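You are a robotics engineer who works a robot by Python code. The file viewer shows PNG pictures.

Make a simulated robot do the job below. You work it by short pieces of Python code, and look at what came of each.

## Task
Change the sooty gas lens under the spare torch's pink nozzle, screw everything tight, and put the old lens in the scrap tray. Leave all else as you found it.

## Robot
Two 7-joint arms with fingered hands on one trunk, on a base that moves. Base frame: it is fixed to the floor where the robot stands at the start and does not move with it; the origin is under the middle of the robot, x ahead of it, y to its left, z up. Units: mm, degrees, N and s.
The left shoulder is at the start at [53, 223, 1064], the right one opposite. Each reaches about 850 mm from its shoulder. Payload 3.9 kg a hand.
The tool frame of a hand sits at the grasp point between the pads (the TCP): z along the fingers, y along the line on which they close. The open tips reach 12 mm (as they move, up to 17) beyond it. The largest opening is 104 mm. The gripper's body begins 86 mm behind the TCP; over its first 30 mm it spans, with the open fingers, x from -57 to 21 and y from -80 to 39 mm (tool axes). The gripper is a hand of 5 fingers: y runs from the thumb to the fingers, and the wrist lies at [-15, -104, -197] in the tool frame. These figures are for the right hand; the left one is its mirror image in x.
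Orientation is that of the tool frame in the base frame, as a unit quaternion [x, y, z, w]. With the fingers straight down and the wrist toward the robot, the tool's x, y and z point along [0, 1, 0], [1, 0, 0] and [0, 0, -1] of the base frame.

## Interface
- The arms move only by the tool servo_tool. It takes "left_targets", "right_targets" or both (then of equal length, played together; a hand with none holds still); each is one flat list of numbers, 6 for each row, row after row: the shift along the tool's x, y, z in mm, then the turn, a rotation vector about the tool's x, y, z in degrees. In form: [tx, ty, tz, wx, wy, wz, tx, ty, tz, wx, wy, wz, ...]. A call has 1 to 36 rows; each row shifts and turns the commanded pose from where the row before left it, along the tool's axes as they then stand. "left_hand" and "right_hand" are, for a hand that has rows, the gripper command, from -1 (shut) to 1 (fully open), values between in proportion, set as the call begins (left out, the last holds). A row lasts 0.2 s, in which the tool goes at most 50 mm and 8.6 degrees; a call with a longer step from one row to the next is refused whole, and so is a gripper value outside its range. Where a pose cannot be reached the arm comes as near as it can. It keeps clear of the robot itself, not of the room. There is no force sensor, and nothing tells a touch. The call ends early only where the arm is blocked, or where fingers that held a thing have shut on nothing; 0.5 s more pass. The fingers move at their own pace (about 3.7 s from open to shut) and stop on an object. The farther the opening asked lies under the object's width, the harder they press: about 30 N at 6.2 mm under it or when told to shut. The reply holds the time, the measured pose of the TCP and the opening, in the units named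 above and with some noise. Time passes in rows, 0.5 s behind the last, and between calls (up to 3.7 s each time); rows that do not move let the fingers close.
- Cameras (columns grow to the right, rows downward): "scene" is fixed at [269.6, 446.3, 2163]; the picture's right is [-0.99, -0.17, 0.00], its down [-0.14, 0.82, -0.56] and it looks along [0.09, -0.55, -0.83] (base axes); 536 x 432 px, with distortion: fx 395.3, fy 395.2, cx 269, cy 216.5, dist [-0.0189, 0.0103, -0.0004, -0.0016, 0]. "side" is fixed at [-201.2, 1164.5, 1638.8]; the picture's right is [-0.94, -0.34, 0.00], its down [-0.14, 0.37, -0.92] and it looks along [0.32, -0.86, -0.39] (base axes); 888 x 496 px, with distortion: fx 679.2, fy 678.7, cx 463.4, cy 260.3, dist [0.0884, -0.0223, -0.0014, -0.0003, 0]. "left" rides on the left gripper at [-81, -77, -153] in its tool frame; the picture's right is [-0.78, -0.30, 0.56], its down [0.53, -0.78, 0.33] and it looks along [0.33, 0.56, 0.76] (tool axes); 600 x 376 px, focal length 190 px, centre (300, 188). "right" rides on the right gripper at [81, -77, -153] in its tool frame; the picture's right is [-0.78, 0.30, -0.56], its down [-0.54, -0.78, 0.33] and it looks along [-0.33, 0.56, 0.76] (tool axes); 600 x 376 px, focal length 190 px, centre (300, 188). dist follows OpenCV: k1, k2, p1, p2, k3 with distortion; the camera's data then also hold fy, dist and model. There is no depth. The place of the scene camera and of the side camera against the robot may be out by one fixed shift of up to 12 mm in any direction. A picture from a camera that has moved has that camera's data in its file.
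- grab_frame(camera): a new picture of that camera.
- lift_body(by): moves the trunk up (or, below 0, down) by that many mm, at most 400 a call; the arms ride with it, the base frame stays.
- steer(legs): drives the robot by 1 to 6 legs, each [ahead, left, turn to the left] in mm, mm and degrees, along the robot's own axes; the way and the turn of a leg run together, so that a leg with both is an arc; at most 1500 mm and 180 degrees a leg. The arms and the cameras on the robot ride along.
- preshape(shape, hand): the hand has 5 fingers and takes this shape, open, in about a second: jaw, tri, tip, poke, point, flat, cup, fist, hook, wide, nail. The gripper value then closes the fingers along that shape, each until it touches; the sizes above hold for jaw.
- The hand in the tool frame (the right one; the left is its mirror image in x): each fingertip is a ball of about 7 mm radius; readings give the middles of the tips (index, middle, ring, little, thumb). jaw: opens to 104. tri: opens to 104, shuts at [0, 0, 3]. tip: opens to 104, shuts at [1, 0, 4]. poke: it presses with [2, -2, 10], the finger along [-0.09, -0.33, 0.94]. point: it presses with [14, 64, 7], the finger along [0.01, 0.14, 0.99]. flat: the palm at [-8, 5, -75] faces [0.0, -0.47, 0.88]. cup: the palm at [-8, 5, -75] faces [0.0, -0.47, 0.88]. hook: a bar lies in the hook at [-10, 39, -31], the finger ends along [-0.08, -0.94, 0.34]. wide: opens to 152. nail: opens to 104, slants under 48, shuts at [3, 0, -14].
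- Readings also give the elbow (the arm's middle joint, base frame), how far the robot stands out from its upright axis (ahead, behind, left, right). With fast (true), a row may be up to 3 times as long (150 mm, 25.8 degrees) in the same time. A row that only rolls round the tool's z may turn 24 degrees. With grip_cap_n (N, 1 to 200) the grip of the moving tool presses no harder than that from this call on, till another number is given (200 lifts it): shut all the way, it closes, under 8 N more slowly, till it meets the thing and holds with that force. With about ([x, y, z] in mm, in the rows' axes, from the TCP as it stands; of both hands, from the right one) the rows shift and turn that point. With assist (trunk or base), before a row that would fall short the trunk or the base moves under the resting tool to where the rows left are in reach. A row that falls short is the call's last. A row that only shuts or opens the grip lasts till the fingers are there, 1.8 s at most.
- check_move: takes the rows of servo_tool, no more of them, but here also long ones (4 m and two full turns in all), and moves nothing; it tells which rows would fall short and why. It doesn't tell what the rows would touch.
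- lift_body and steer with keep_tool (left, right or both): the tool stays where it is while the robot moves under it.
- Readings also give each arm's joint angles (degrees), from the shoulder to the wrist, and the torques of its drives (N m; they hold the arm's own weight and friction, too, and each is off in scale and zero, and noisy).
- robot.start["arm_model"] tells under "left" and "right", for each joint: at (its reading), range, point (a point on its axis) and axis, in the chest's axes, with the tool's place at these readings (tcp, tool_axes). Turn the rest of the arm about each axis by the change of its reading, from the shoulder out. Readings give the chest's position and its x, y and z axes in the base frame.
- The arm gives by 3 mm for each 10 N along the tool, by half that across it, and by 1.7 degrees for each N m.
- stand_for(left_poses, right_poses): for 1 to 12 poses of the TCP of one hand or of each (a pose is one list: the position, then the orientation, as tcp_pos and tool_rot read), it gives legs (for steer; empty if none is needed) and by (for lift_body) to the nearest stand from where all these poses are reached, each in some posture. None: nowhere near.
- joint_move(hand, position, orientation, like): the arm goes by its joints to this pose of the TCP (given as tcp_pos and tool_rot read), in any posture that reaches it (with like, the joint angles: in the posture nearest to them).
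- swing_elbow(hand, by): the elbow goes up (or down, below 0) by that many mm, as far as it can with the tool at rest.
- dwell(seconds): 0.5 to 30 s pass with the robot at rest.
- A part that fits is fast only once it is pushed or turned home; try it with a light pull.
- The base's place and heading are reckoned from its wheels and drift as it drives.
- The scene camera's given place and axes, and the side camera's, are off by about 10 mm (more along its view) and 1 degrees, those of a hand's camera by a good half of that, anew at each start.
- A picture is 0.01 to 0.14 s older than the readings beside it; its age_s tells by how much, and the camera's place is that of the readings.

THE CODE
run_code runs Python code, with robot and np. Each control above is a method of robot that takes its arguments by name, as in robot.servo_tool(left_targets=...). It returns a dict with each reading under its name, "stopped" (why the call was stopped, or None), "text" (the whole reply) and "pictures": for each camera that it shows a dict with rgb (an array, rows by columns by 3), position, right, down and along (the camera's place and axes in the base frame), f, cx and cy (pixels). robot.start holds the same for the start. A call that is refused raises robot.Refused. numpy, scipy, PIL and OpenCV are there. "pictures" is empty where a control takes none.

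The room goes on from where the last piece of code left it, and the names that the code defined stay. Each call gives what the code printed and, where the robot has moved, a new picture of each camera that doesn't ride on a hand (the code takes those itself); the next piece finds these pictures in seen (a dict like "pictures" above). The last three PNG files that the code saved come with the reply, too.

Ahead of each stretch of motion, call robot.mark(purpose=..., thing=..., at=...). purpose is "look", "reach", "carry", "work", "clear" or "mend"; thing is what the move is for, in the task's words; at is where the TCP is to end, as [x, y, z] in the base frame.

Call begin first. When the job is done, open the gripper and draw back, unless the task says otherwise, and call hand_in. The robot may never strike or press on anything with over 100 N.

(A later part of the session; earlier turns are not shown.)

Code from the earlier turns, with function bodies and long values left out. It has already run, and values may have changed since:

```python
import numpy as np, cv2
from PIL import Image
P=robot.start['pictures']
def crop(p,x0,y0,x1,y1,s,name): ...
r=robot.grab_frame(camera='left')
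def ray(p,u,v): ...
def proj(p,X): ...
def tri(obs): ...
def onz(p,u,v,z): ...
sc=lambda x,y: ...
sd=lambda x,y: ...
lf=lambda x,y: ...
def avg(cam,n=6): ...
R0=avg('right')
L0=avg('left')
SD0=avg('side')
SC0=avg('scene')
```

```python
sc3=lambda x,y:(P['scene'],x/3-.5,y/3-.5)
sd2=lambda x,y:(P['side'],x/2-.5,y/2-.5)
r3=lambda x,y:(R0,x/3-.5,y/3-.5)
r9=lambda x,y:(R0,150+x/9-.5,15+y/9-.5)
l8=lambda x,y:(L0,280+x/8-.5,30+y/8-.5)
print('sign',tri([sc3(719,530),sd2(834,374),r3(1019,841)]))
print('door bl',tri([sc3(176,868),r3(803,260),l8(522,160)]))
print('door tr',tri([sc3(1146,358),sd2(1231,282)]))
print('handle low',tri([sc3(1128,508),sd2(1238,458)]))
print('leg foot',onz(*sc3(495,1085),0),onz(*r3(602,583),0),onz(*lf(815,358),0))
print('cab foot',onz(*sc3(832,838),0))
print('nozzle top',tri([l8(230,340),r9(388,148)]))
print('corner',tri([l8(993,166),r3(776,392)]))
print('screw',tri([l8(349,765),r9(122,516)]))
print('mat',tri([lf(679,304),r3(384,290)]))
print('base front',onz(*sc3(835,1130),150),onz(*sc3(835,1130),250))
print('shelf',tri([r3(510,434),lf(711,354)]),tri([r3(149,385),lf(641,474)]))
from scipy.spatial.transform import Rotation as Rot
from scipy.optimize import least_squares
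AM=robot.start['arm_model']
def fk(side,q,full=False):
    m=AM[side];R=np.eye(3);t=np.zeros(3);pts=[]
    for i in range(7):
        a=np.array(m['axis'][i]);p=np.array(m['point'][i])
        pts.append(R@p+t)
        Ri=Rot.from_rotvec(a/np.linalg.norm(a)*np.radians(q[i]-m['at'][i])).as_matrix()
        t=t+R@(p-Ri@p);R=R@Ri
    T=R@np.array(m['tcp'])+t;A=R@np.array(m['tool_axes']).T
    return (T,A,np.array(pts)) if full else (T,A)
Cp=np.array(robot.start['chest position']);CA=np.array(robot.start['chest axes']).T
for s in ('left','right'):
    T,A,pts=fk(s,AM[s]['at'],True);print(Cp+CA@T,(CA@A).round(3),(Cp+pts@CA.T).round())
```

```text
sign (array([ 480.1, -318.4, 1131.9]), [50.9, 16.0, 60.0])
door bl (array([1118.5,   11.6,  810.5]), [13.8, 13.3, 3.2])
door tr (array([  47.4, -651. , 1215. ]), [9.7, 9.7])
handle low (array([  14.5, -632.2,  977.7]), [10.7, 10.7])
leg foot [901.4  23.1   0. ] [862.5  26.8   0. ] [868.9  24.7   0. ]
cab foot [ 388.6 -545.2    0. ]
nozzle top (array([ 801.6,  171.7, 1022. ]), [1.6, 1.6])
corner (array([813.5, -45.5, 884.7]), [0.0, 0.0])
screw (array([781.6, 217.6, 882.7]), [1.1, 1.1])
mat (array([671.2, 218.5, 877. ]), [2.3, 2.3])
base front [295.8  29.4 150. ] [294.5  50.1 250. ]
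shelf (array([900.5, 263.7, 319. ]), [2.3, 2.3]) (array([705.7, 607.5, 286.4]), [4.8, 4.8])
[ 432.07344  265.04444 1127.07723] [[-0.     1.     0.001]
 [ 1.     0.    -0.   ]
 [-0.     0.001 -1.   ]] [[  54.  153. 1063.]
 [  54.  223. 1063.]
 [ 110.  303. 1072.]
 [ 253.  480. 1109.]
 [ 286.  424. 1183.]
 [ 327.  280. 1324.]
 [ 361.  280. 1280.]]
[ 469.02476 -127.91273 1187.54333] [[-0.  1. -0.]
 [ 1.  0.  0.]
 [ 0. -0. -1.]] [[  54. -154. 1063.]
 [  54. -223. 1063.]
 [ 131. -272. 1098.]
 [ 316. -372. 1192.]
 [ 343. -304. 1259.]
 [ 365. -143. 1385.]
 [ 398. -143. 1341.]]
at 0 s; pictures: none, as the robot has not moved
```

```python
def Rdown(yaw):
    c,s=np.cos(np.radians(yaw)),np.sin(np.radians(yaw))
    return np.array([[-s,c,0],[c,s,0],[0,0,-1.]]).T   # columns x,y,z ; y points along yaw
def jac(side,q):
    m=AM[side];R=np.eye(3);t=np.zeros(3);pts=[];ax=[]
    for i in range(7):
        a=np.array(m['axis'][i]);p=np.array(m['point'][i]);a=a/np.linalg.norm(a)
        pts.append(R@p+t);ax.append(R@a)
        th=np.radians(q[i]-m['at'][i]);K=np.array([[0,-a[2],a[1]],[a[2],0,-a[0]],[-a[1],a[0],0]])
        Ri=np.eye(3)+np.sin(th)*K+(1-np.cos(th))*K@K
        t=t+R@(p-Ri@p);R=R@Ri
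    T=R@np.array(m['tcp'])+t;A=R@np.array(m['tool_axes']).T
    pts=np.array(pts);ax=np.array(ax)
    J=np.vstack([np.cross(ax,T-pts).T,ax.T])
    return T,A,J,pts
def ik(side,q0,Tt,At,it=40):
    q=np.array(q0,float);rg=np.array(AM[side]['range'])
    W=np.array([1,1,1,300,300,300.])
    for k in range(it):
        T,A,J,pts=jac(side,q)
        e=np.r_[Tt-T,Rot.from_matrix(At@A.T).as_rotvec()]*W
        if np.linalg.norm(e)<.5: return q,True,pts
        Jw=J*W[:,None];free=np.ones(7,bool)
        for _ in range(3):
            Jf=Jw*free
            dq=np.degrees(Jf.T@np.linalg.solve(Jf@Jf.T+100*np.eye(6),e))
            bad=((q+dq<rg[:,0])&(q<rg[:,0]+.5))|((q+dq>rg[:,1])&(q>rg[:,1]-.5))
            if not (bad&free).any():break
            free&=~bad
        dq*=min(1,15/np.abs(dq).max());q=np.clip(q+dq,rg[:,0],rg[:,1])
    return q,False,pts
def sweep(side,X,Cp,CA,y0=0,q0=None,verbose=False):
    q=np.array(AM[side]['at'] if q0 is None else q0);T0,A0=fk(side,q);Tt=CA.T@(np.array(X)-Cp)
    rv=Rot.from_matrix(CA.T@Rdown(y0)@A0.T).as_rotvec()
    for s in np.linspace(0,1,8): q,ok,pts=ik(side,q,T0+(Tt-T0)*s,Rot.from_rotvec(rv*s).as_matrix()@A0)
    if not ok: return None
    out=[]
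    for sg in (-1,1):
        qq=q.copy();last=y0
        for y in np.arange(y0,y0+sg*271,sg*10):
            q2,ok,pts=ik(side,qq,Tt,CA.T@Rdown(y))
            if not ok or np.abs(q2-qq).max()>40:break
            qq=q2;last=y
            if verbose and y%30==0: print(y,qq.round(),(Cp+CA@pts[3]).round())
        out.append(int(last))
    return out
for dz in (100,200):
  for x in (400,480,560):
    print(dz,x,[(y,sweep('right',[x,y,970],Cp+[0,0,dz],CA)) for y in (-350,-250,-150,-50)])
sweep('right',[480,-250,970],Cp+[0,0,200],CA,verbose=True)
```

```text
100 400 [(-350, [-270, 20]), (-250, [-270, 40]), (-150, [-270, 50]), (-50, [-270, 70])]
100 480 [(-350, [-270, 20]), (-250, [-270, 30]), (-150, [-270, 50]), (-50, [-270, 60])]
100 560 [(-350, [-170, 20]), (-250, [-270, 30]), (-150, [-270, 40]), (-50, [-130, 50])]
200 400 [(-350, [-270, 20]), (-250, [-270, 40]), (-150, [-270, 60]), (-50, [-270, 70])]
200 480 [(-350, [-270, 20]), (-250, [-270, 40]), (-150, [-270, 50]), (-50, [-270, 60])]
200 560 [(-350, [-180, 20]), (-250, [-270, 30]), (-150, [-270, 40]), (-50, [-130, 50])]
0 [  70.   64.  -76.  123. -140.   68. -115.] [ 198. -509. 1191.]
-30 [  70.   54.  -75.  122. -146.   94.  -87.] [ 238. -477. 1167.]
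-60 [  70.   44.  -73.  114. -143.  115.  -63.] [ 275. -436. 1148.]
-90 [  89.   38.  -95.  102. -116.  114.  -27.] [ 321. -408. 1218.]
-120 [ 93.  33. -99.  88. -97. 115.  -4.] [ 337. -385. 1233.]
-150 [ 92.  32. -96.  76. -84. 115.  16.] [ 339. -381. 1226.]
-180 [ 89.  35. -91.  70. -73. 111.  38.] [ 330. -393. 1216.]
-210 [ 87.  41. -87.  71. -65. 101.  61.] [ 309. -422. 1210.]
-240 [ 84.  50. -85.  79. -61.  85.  85.] [ 273. -461. 1209.]
-270 [ 83.  59. -85.  91. -64.  65. 111.] [ 231. -495. 1214.]
0 [  70.   64.  -76.  123. -140.   68. -115.] [ 198. -509. 1191.]
30 [  74.   69.  -79.  116. -117.   48. -157.] [ 179. -522. 1209.]
at 0 s; pictures: none, as the robot has not moved
```

```python
robot.mark(purpose='reach',thing='pink nozzle',at=[843,167,975])
th=np.radians(-0.3+15.3/2);d=np.array([261,318.])
leg=np.array([[np.cos(th),np.sin(th)],[-np.sin(th),np.cos(th)]])@d
S=robot.steer(legs=[[float(leg[0]),float(leg[1]),15.3]]);print(S['text'])
S=robot.lift_body(by=150);print(S['text'])
R1=avg('right');L1=avg('left');S1=S
crop(R1,0,0,600,376,2,'a.png');crop(L1,0,0,600,376,2,'b.png')
```

```text
time_s: 2.4
left_tcp_pos: [602.0, 691.3, 1124.8]
left_tool_rot: [0.606, 0.796, -0.001, 0.0]
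left_gripper_width: 103.6
left_shape: jaw
left_fingertips: [[-6.2, 58.1, 3.2], [11.0, 58.8, 4.6], [27.7, 59.8, -0.7], [42.7, 56.7, -19.3], [0.6, -59.7, 2.0]]
left_joint angles: [108.0, 53.8, -45.5, 113.0, 82.7, -115.6, 51.2]
left_joint torques: [10.7, -1.85, 4.47, -1.37, -0.54, 0.47, 0.08]
left_elbow: [373.9, 850.3, 1109.4]
right_tcp_pos: [742.3, 323.3, 1187.0]
right_tool_rot: [0.605, 0.796, -0.003, 0.0]
right_gripper_width: 103.7
right_shape: jaw
right_fingertips: [[5.7, 56.8, 2.6], [-11.3, 57.7, 4.0], [-28.5, 59.2, 0.0], [-43.0, 57.1, -18.7], [-0.1, -59.3, 2.3]]
right_joint angles: [122.8, 30.3, -58.7, 95.6, -99.6, 115.3, -119.9]
right_joint torques: [13.15, 0.47, 5.14, -2.32, -0.7, -0.24, -0.1]
right_elbow: [657.6, 42.5, 1191.4]
trunk travel left (down, up): [-186.0, 205.0]
robot x, y, heading: [255.0, 317.0, 15.4]
stands out: [547.0, 418.0, 562.0, 447.0]
chest position: [271.0, 328.4, 1068.0]
chest axes: [[0.9529, 0.2612, -0.1538], [-0.2649, 0.9643, -0.0035], [0.1474, 0.044, 0.9881]]
time_s: 4.8
left_tcp_pos: [603.0, 690.9, 1274.1]
left_tool_rot: [0.605, 0.796, -0.003, -0.001]
left_gripper_width: 103.7
left_shape: jaw
left_fingertips: [[-6.2, 58.1, 3.2], [11.0, 58.8, 4.6], [27.7, 59.8, -0.7], [42.7, 56.7, -19.3], [0.6, -59.7, 2.0]]
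left_joint angles: [94.2, 49.5, -42.7, 107.3, 74.5, -114.9, 45.5]
left_joint torques: [12.21, -0.56, 5.09, -0.64, -0.32, 0.47, 0.07]
left_elbow: [359.1, 829.7, 1250.3]
right_tcp_pos: [742.1, 320.1, 1336.1]
right_tool_rot: [0.606, 0.795, -0.001, 0.002]
right_gripper_width: 103.7
right_shape: jaw
right_fingertips: [[5.7, 56.8, 2.6], [-11.3, 57.7, 4.0], [-28.5, 59.2, 0.0], [-43.0, 57.1, -18.7], [-0.1, -59.3, 2.3]]
right_joint angles: [116.9, 30.3, -67.4, 89.6, -100.0, 106.8, -124.2]
right_joint torques: [14.03, -0.76, 5.68, -2.08, -0.54, -0.27, -0.09]
right_elbow: [615.5, 33.3, 1358.1]
trunk travel left (down, up): [-336.0, 55.0]
robot x, y, heading: [255.0, 317.0, 15.4]
stands out: [547.0, 343.0, 545.0, 448.0]
chest position: [230.0, 313.4, 1223.8]
chest axes: [[0.9642, 0.2649, -0.0135], [-0.2649, 0.9643, -0.0007], [0.0128, 0.0043, 0.9999]]
at 5 s; pictures: scene, side, a.png, b.png
```

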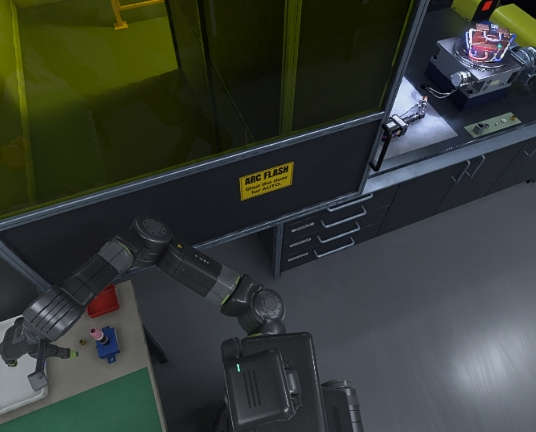

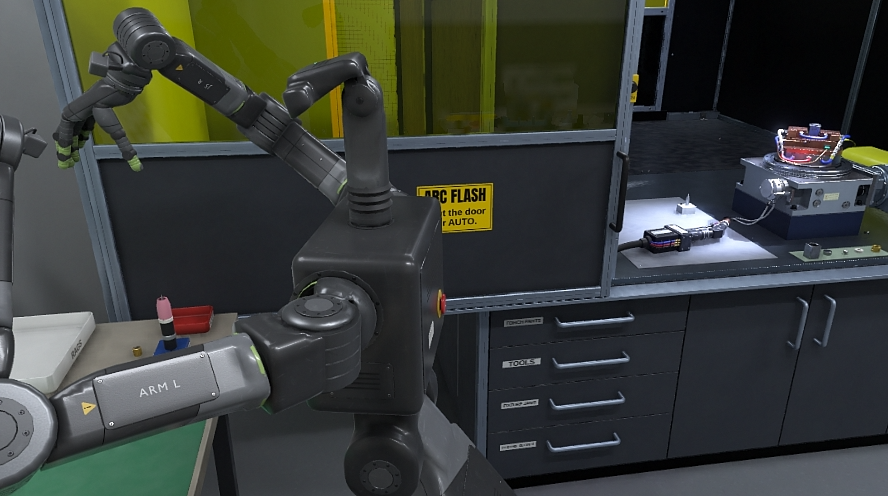

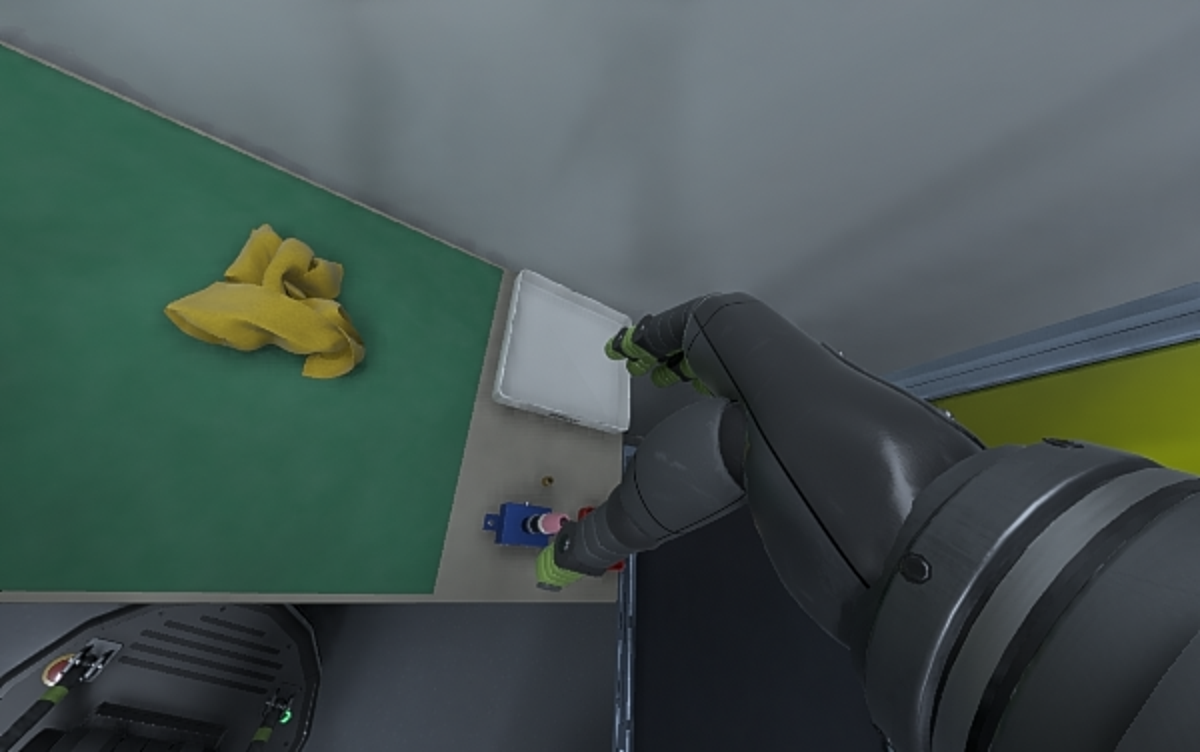

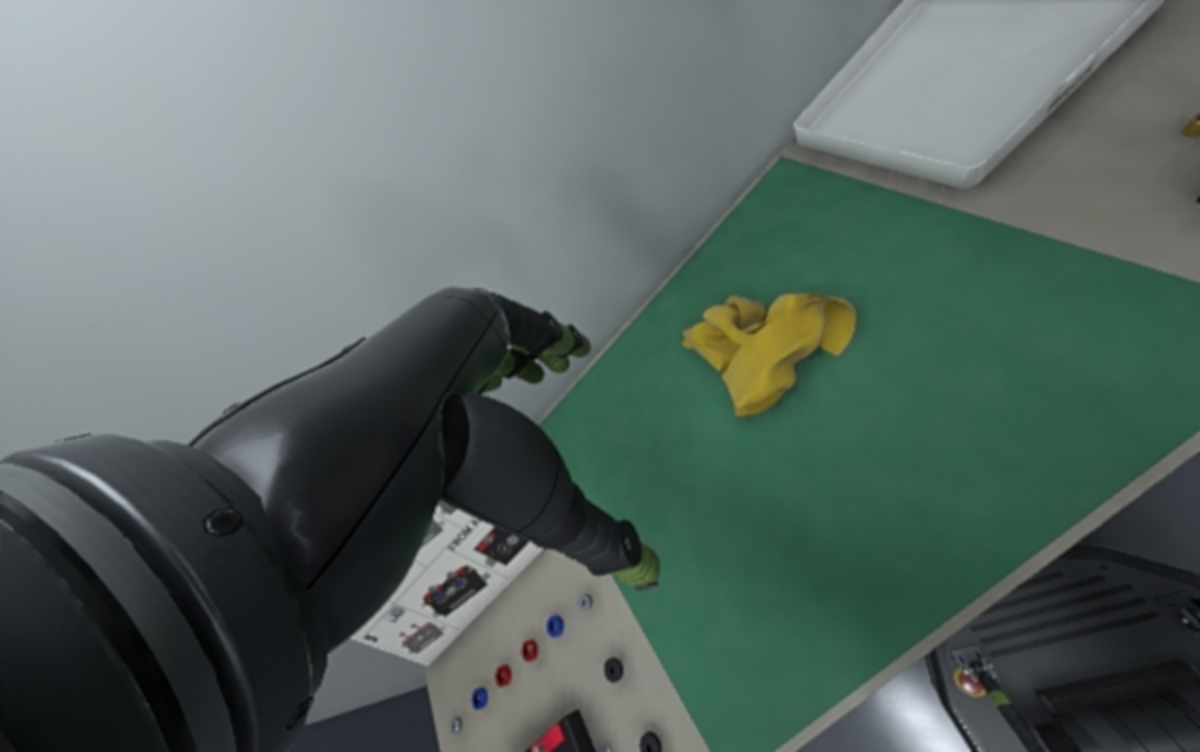

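```python
Cp=np.array(S['chest position']);CA=np.array(S['chest axes']).T
for dx in (0,50,100):
  sh=dx*np.array([np.cos(np.radians(15)),np.sin(np.radians(15)),0])
  print(dx,[sweep('right',X,Cp+sh,CA,y0=0,q0=S['right_joint angles']) for X in ([843,167,965],[843,167,1050],[930,175,862],[915,20,880])])
sweep('right',[843,167,970],Cp,CA,y0=0,q0=S['right_joint angles'],verbose=True)
def pose(S): return np.array(S['right_tcp_pos'],float),Rot.from_quat(S['right_tool_rot']).as_matrix()
def rows_from(p,R,poses):
    out=[]
    for p2,R2 in poses:
        out+=list(R.T@(np.array(p2)-p))+list(np.degrees(Rot.from_matrix(R.T@R2).as_rotvec()));p,R=np.array(p2,float),R2
    return [float(x) for x in out]
p,R=pose(S)
ps=[([843,167,1060],Rdown(-100)),([843,167,975],Rdown(-120))]+[([843,167,975],Rdown(y)) for y in range(-100,81,20)]
print(robot.check_move(right_targets=rows_from(p,R,ps))['text'])
ps=[([843,167,1060],Rdown(-30)),([843,167,975],Rdown(-40))]+[([843,167,975],Rdown(y)) for y in range(-60,-241,-20)]
print(robot.check_move(right_targets=rows_from(p,R,ps))['text'])
crop(R1,225,215,325,305,10,'a.png')
```

```text
0 [[-270, 40], [-150, 40], [-80, 30], [-110, 10]]
50 [[-270, 40], [-270, 40], [-110, 30], [-140, 20]]
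100 [[-270, 40], [-270, 40], [-160, 40], [-270, 20]]
0 [  78.   58.  -83.  104. -131.   71. -112.] [ 575. -103. 1184.]
-30 [  78.   50.  -83.  100. -135.   93.  -85.] [ 603.  -62. 1176.]
-60 [  77.   40.  -80.   89. -132.  110.  -62.] [ 626.  -12. 1166.]
-90 [  86.   32.  -92.   73. -115.  115.  -38.] [ 644.   32. 1197.]
-120 [  91.   25. -104.   54.  -92.  115.  -18.] [ 653.   74. 1221.]
-150 [  92.   18. -115.   33.  -70.  115.   -2.] [ 654.  110. 1223.]
-180 [  91.   16. -128.   18.  -44.  115.   16.] [ 654.  122. 1213.]
-210 [  93.   26. -123.   31.  -35.  103.   46.] [ 651.   63. 1228.]
-240 [  99.   39. -123.   51.  -30.   81.   73.] [ 632.   -9. 1249.]
-270 [ 106.   49. -128.   71.  -32.   55.  101.] [ 602.  -63. 1270.]
0 [  78.   58.  -83.  104. -131.   71. -112.] [ 575. -103. 1184.]
30 [  78.   63.  -84.  100. -113.   52. -152.] [ 558. -123. 1191.]
right hand would fall short: row 11, 12 (row 11: joint 7 at its end (1 is at the shoulder); short by 1.0 mm and 17.0 degrees; another posture of the arm reaches the last pose; with assist the robot looks for a place from which the rows are in reach)
right fingertips at the last pose, as now bent (base frame): [[845.0, 226.0, 973.0], [862.0, 224.0, 972.0], [879.0, 221.0, 976.0], [893.0, 217.0, 995.0], [830.0, 110.0, 974.0]]
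every row is in reach
right fingertips at the last pose, as now bent (base frame): [[807.0, 215.0, 973.0], [821.0, 225.0, 972.0], [835.0, 233.0, 976.0], [850.0, 239.0, 995.0], [870.0, 117.0, 973.0]]
at 5 s; pictures: scene, side, a.png
```

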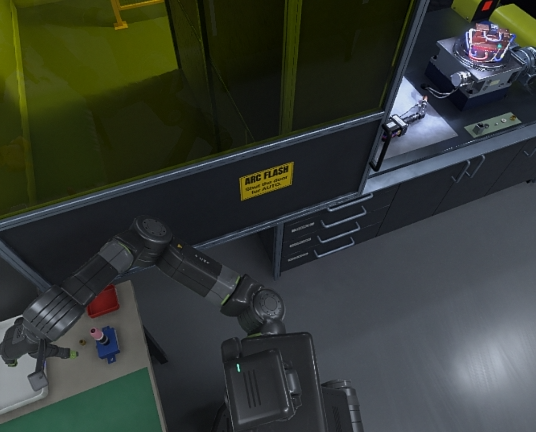

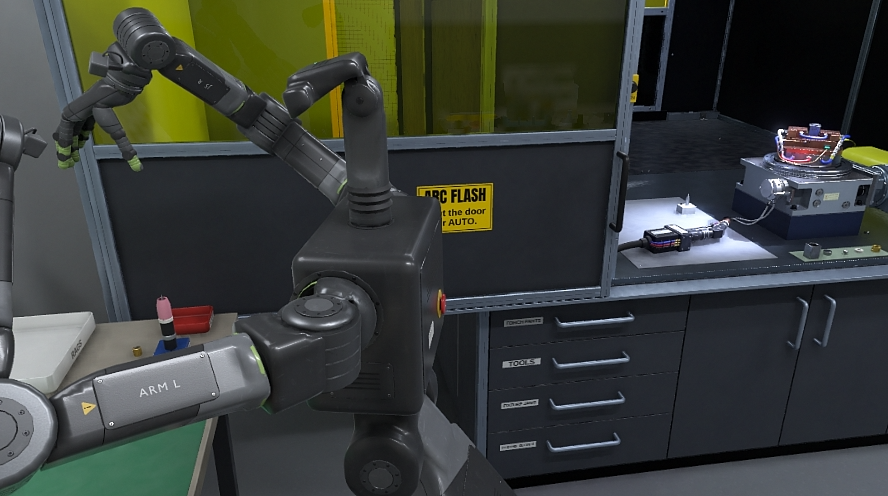

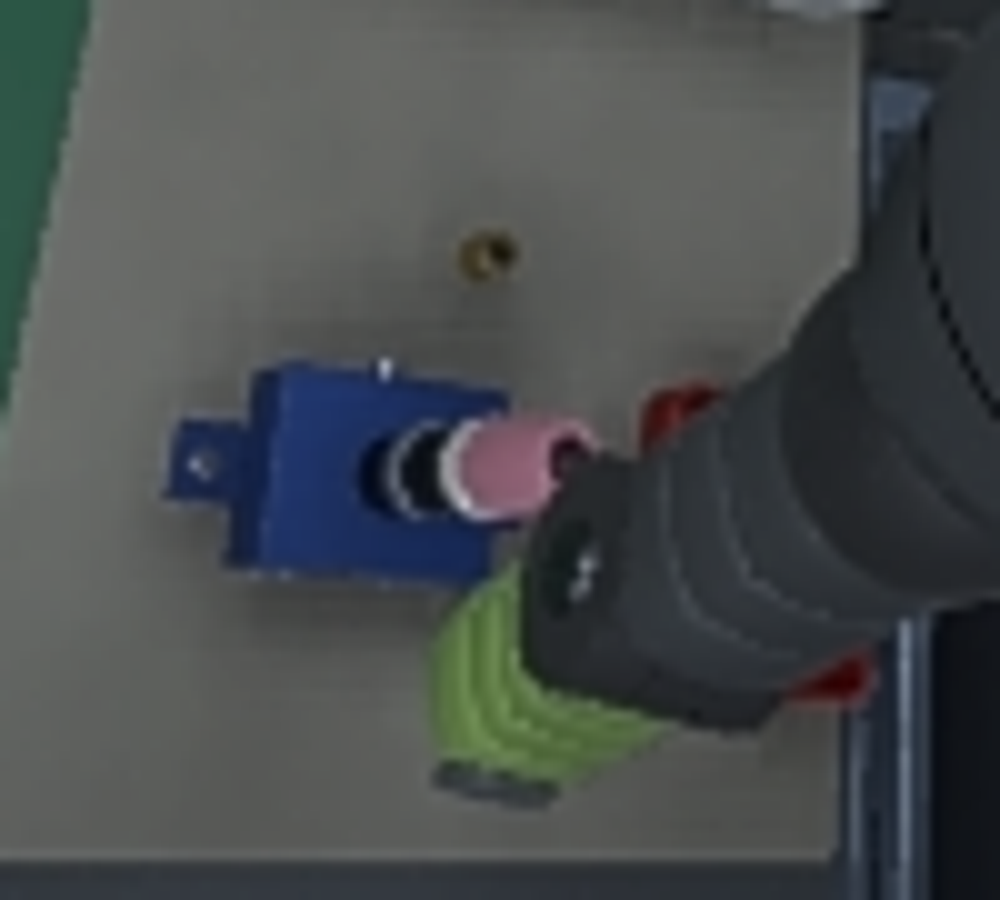

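```python
r10=lambda x,y:(R1,225+x/10-.5,215+y/10-.5)
print(tri([r9(388,148),r10(570,458)]),tri([r9(122,516),r10(202,462)]),tri([r9(461,408),r10(498,250)]))
from scipy.spatial.transform import Slerp
LOG=[]
CMD={'p':np.array(S['right_tcp_pos'],float),'R':Rdown(15.4)}
def yaw_of(R): return np.degrees(np.arctan2(R[1,1],R[0,1]))
def show(S):
    p,R=pose(S)
    print('t',S['time_s'],'stop',S['stopped'],'p',p,'yaw %.1f'%yaw_of(R),'err',(p-CMD['p']).round(1),np.degrees(Rot.from_matrix(R@CMD['R'].T).as_rotvec()).round(2),'w',S['right_gripper_width'])
    print('   tips',S['right_fingertips']);print('   q',S['right_joint angles'],'tau',S['right_joint torques'],'elb',S['right_elbow'],'chest',S['chest position'])
def g(w): return float(np.clip(w/52-1,-1,1))
def send(poses,w=None,quiet=False,**kw):
    global S
    if w is not None: kw['right_hand']=g(w)
    S=robot.servo_tool(right_targets=rows_from(CMD['p'],CMD['R'],poses),**kw)
    CMD['p'],CMD['R']=np.array(poses[-1][0],float),poses[-1][1]
    LOG.append((dict(CMD),{k:v for k,v in S.items() if k!='pictures'}))
    if not quiet: show(S)
    if S['stopped']: print(S['text'])
    return S
def line(p0,R0_,p1,R1_,step=35,ang=8,n=None):
    p0=np.array(p0,float);p1=np.array(p1,float);rv=Rot.from_matrix(R1_@R0_.T).as_rotvec()
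    if n is None: n=int(max(1,np.ceil(np.linalg.norm(p1-p0)/step),np.ceil(np.degrees(np.linalg.norm(rv))/ang)))
    return [(p0+(p1-p0)*i/n,Rot.from_rotvec(rv*i/n).as_matrix()@R0_) for i in range(1,n+1)]
def path(*wps):
    p,R=CMD['p'],CMD['R'];out=[]
    for wp in wps:
        R2=Rdown(wp[1]) if np.isscalar(wp[1]) else wp[1]
        out+=line(p,R,wp[0],R2,*wp[2:]);p,R=out[-1]
    return out
robot.mark(purpose='reach',thing='pink nozzle',at=[840,168,975])
S=robot.preshape(shape='tri',hand='right');show(S)
send(path(([808,215,1140],-45)),w=60)
print(S['pictures'].keys())
R2=avg('right');S2=S
crop(R2,0,0,600,376,3,'a.png')
```

```text
(array([ 825.6,  182.9, 1002.8]), [1.5, 1.5]) (array([796.8, 227.7, 863.5]), [0.3, 0.3]) (array([908.4, 195.3, 876.6]), [0.7, 0.7])
t 5.8 stop None p [ 743.4  321.6 1336. ] yaw 15.4 err [ 1.3  1.5 -0.1] [-0.23 -0.11 -0.03] w 102.1
   tips [[7.6, 57.7, 3.3], [-9.3, 59.4, 4.1], [-25.0, -7.4, -53.3], [-35.8, -9.4, -55.9], [-0.1, -59.3, 2.3]]
   q [117.0, 30.3, -67.3, 89.6, -100.0, 106.9, -124.2] tau [14.62, -1.65, 5.48, -2.44, -0.64, -0.32, -0.18] elb [615.5, 33.3, 1358.1] chest [229.7, 313.3, 1223.8]
t 8.1 stop None p [ 806.6  213.4 1142.3] yaw -45.1 err [-1.4 -1.6  2.3] [-0.13  0.32 -0.08] w 58.8
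   tips [[9.4, 37.2, 3.4], [-8.1, 36.4, 4.2], [-24.7, -7.4, -55.1], [-36.9, -7.9, -62.2], [0.3, -38.2, 2.9]]
   q [119.9, 37.1, -108.7, 97.4, -100.6, 103.2, -66.6] tau [14.6, -2.58, 6.21, -2.97, -0.78, 0.3, -0.13] elb [612.1, -2.7, 1349.1] chest [230.6, 314.3, 1222.0]
dict_keys([])
at 8 s; pictures: scene, side, a.png
```

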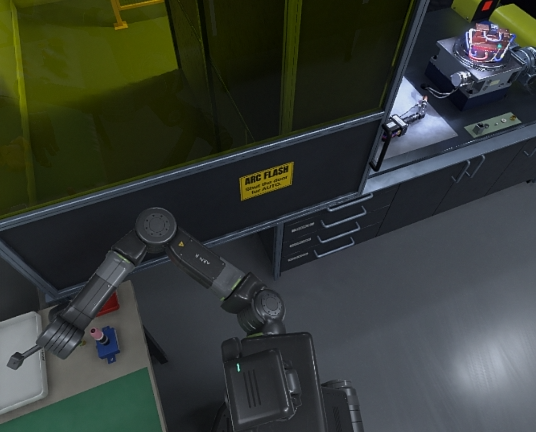

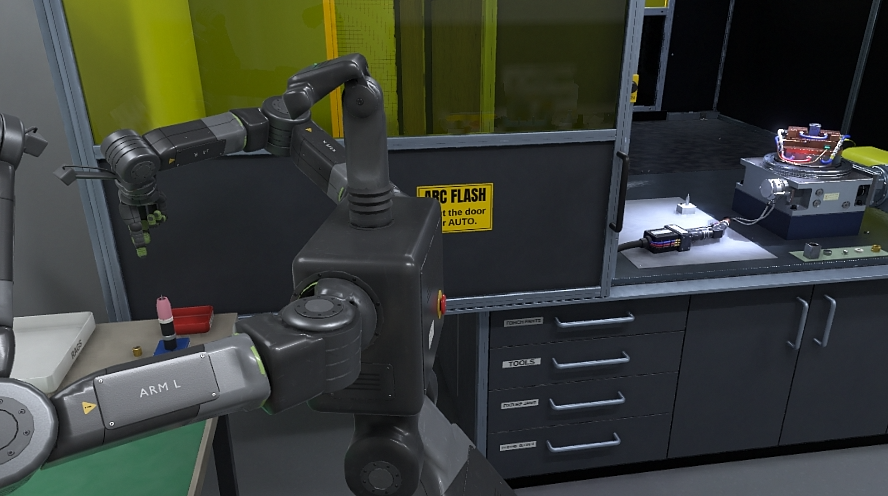

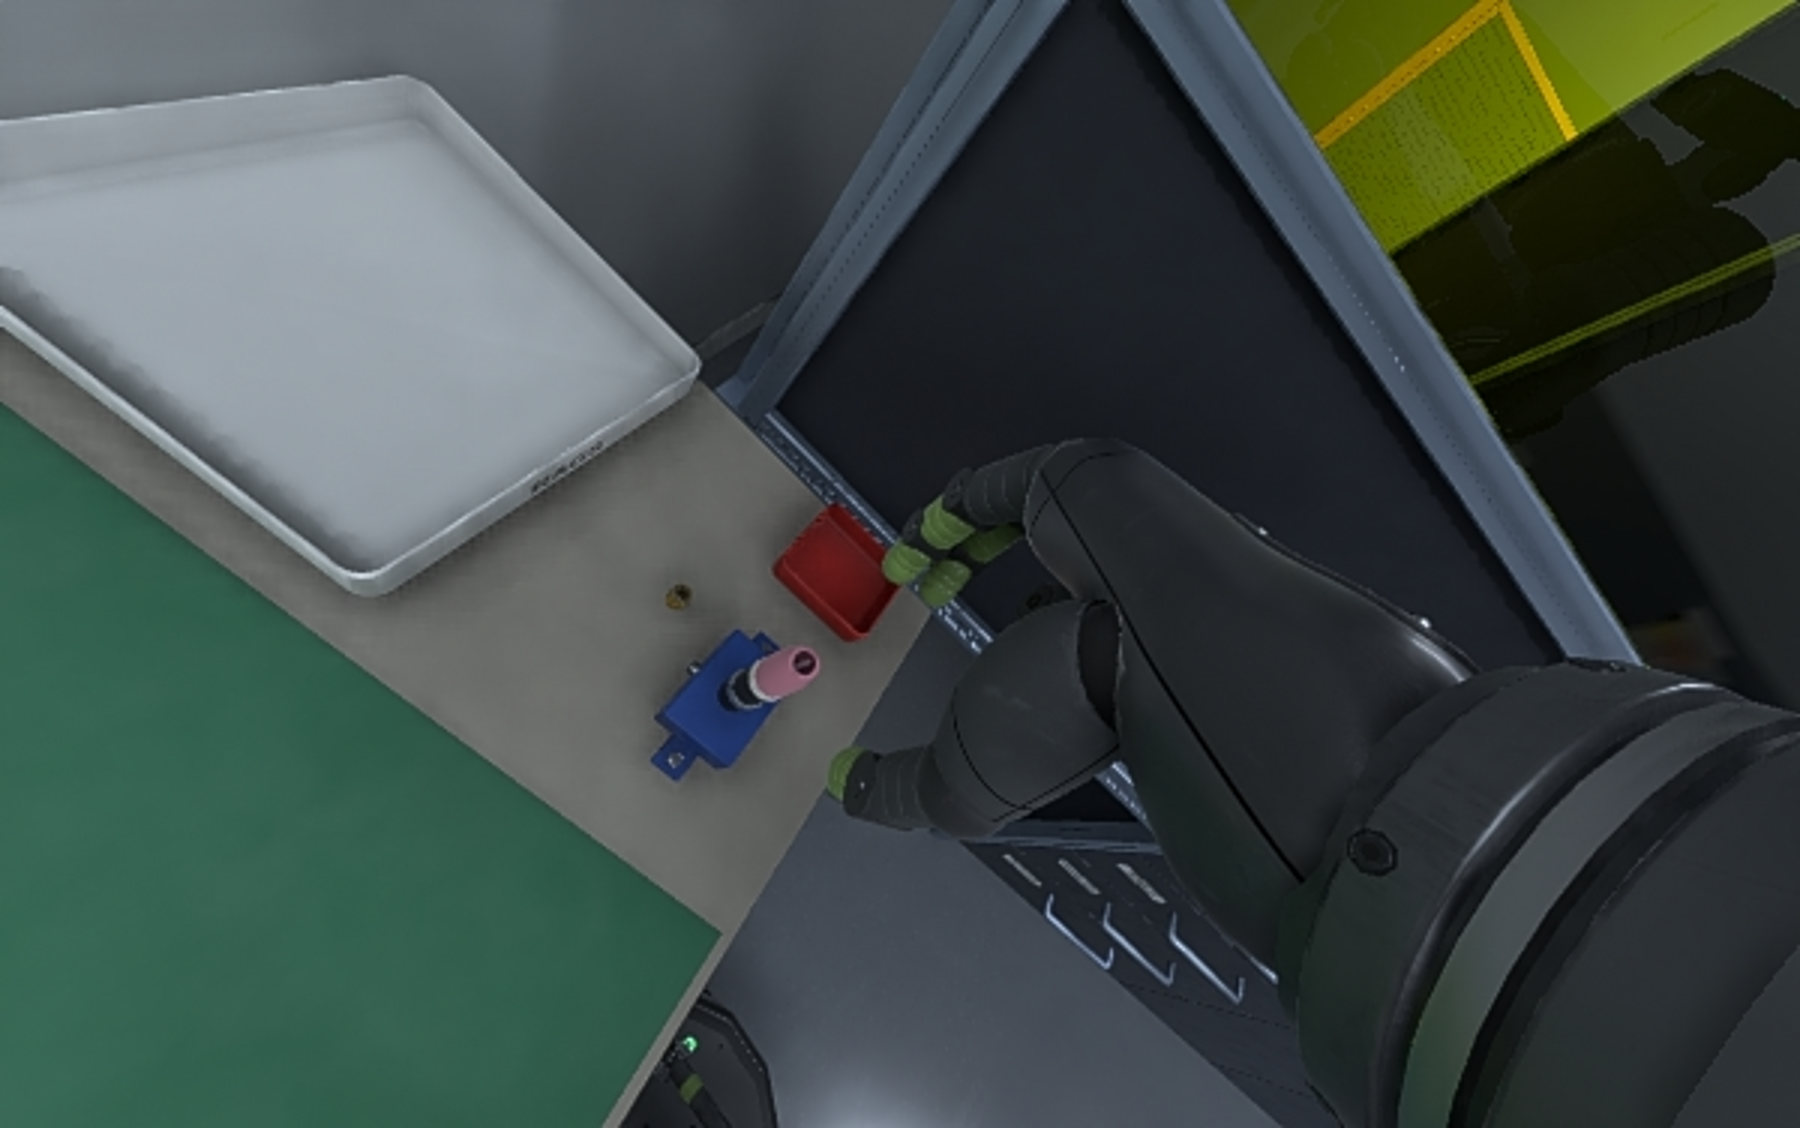

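```python
q3=lambda p,x,y:(p,x/3-.5,y/3-.5)
print(tri([r9(388,148),r10(570,458),q3(R2,804,662)]),onz(*q3(R2,804,662),1002))
send(path(([832,176,1050],-120)))
R3=avg('right');S3=S
crop(R3,0,0,600,376,3,'a.png')
crop(R2,205,160,315,270,10,'b.png')
```

```text
(array([ 825.6,  180.9, 1004.8]), [3.7, 1.8, 4.6]) [ 827.6  174.6 1002. ]
t 11.2 stop None p [ 831.5  177.8 1052.7] yaw -119.9 err [-0.5  1.8  2.7] [-0.36 -0.02  0.09] w 58.8
   tips [[9.4, 37.2, 3.4], [-8.1, 36.4, 4.2], [-24.7, -7.4, -55.1], [-36.9, -7.9, -62.2], [0.3, -38.2, 2.9]]
   q [108.9, 22.3, -123.8, 59.4, -72.0, 112.8, -16.9] tau [18.0, -0.48, 4.44, -2.98, -0.21, 0.82, -0.11] elb [643.6, 82.4, 1307.0] chest [230.9, 313.6, 1222.0]
at 11 s; pictures: scene, side, a.png, b.png
```

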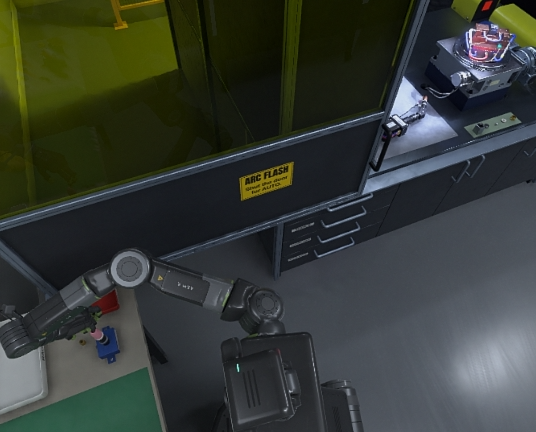

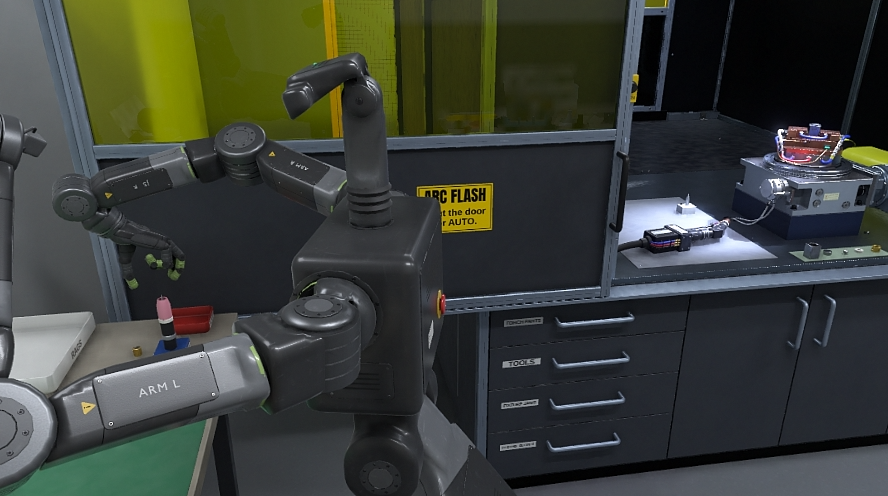

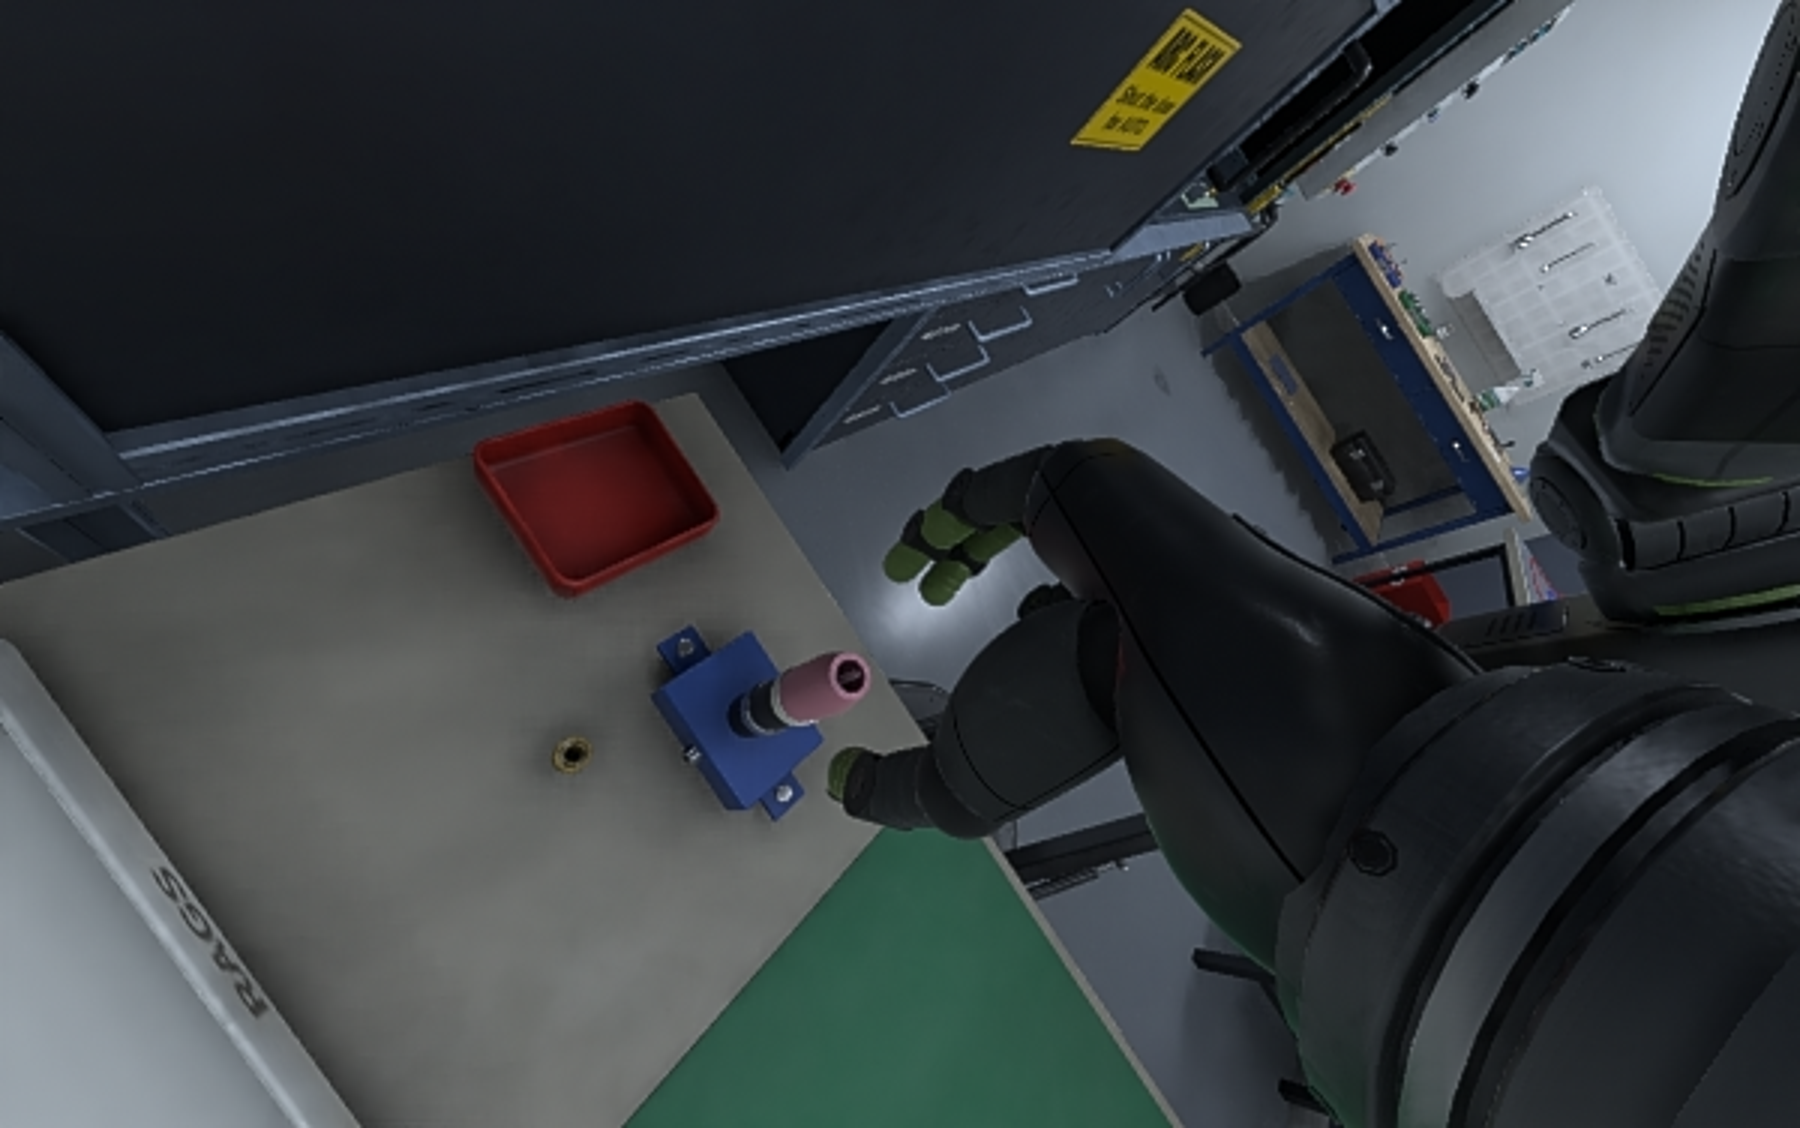

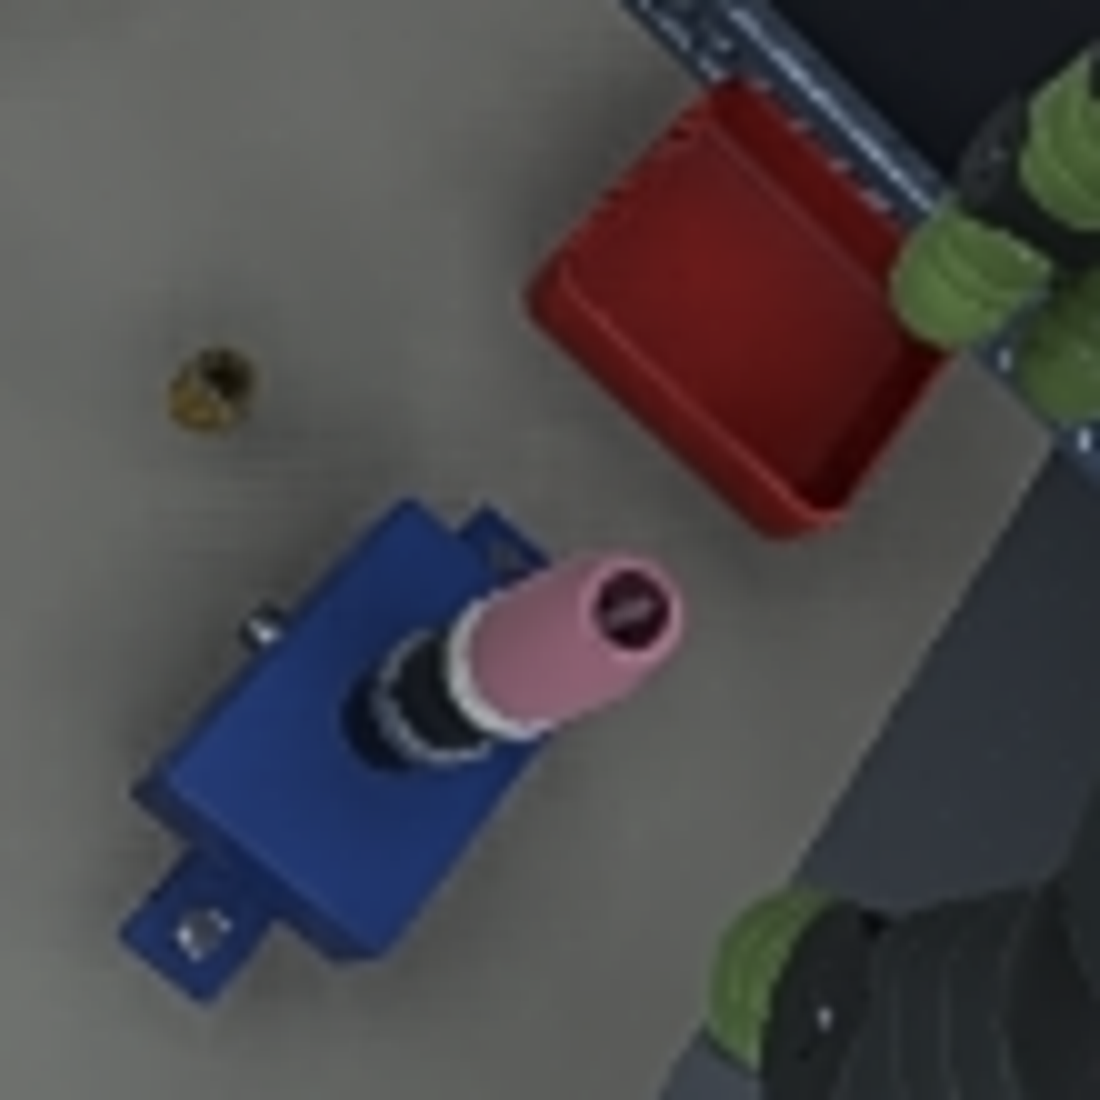

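```python
crop(R3,175,190,305,290,10,'a.png')
SD3=avg('side');crop(SD3,105,235,205,365,9,'b.png')
def patches(items,name,h=12,s=16):
    ims=[]
    for p,u,v in items:
        u=int(round(u));v=int(round(v));im=np.pad(p['rgb'],((h,h),(h,h),(0,0)),mode='edge')[v:v+2*h,u:u+2*h]
        im=np.array(Image.fromarray(np.clip(im*1.5,0,255).astype(np.uint8)).resize((2*h*s,2*h*s),Image.BICUBIC))
        ims.append(im);print('origin',u-h,v-h)
    while len(ims)%4: ims.append(ims[0]*0)
    Image.fromarray(np.vstack([np.hstack(ims[i:i+4]) for i in range(0,len(ims),4)])).save(name)
patches([(R1,217,296),(R2,240,311),(R3,232,131),(R2,258,135),(R3,35,144),(R3,263,155),(R0,128,96),(R0,258,130)],'c.png')
for Sx,Rx in ((S1,R1),(S2,R2),(S3,R3)):
    p,R=pose(Sx);print(R.T@(Rx['position']-p),R.T@Rx['right'],R.T@Rx['along'])
```

```text
origin 205 284
origin 228 299
origin 220 119
origin 246 123
origin 23 132
origin 251 143
origin 116 84
origin 246 118
[  83.7539466   -74.98770297 -152.23222665] [-0.77663506  0.29484327 -0.556646  ] [-0.33350619  0.55714653  0.76053845]
[  82.06836039  -76.26286399 -152.18301416] [-0.77704981  0.29399607 -0.55657484] [-0.33592563  0.55396257  0.76170658]
[  80.45641323  -77.24820061 -151.13094015] [-0.77591407  0.29542348 -0.5574518 ] [-0.33412601  0.55708398  0.76019433]
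at 11 s; pictures: a.png, b.png, c.png
```

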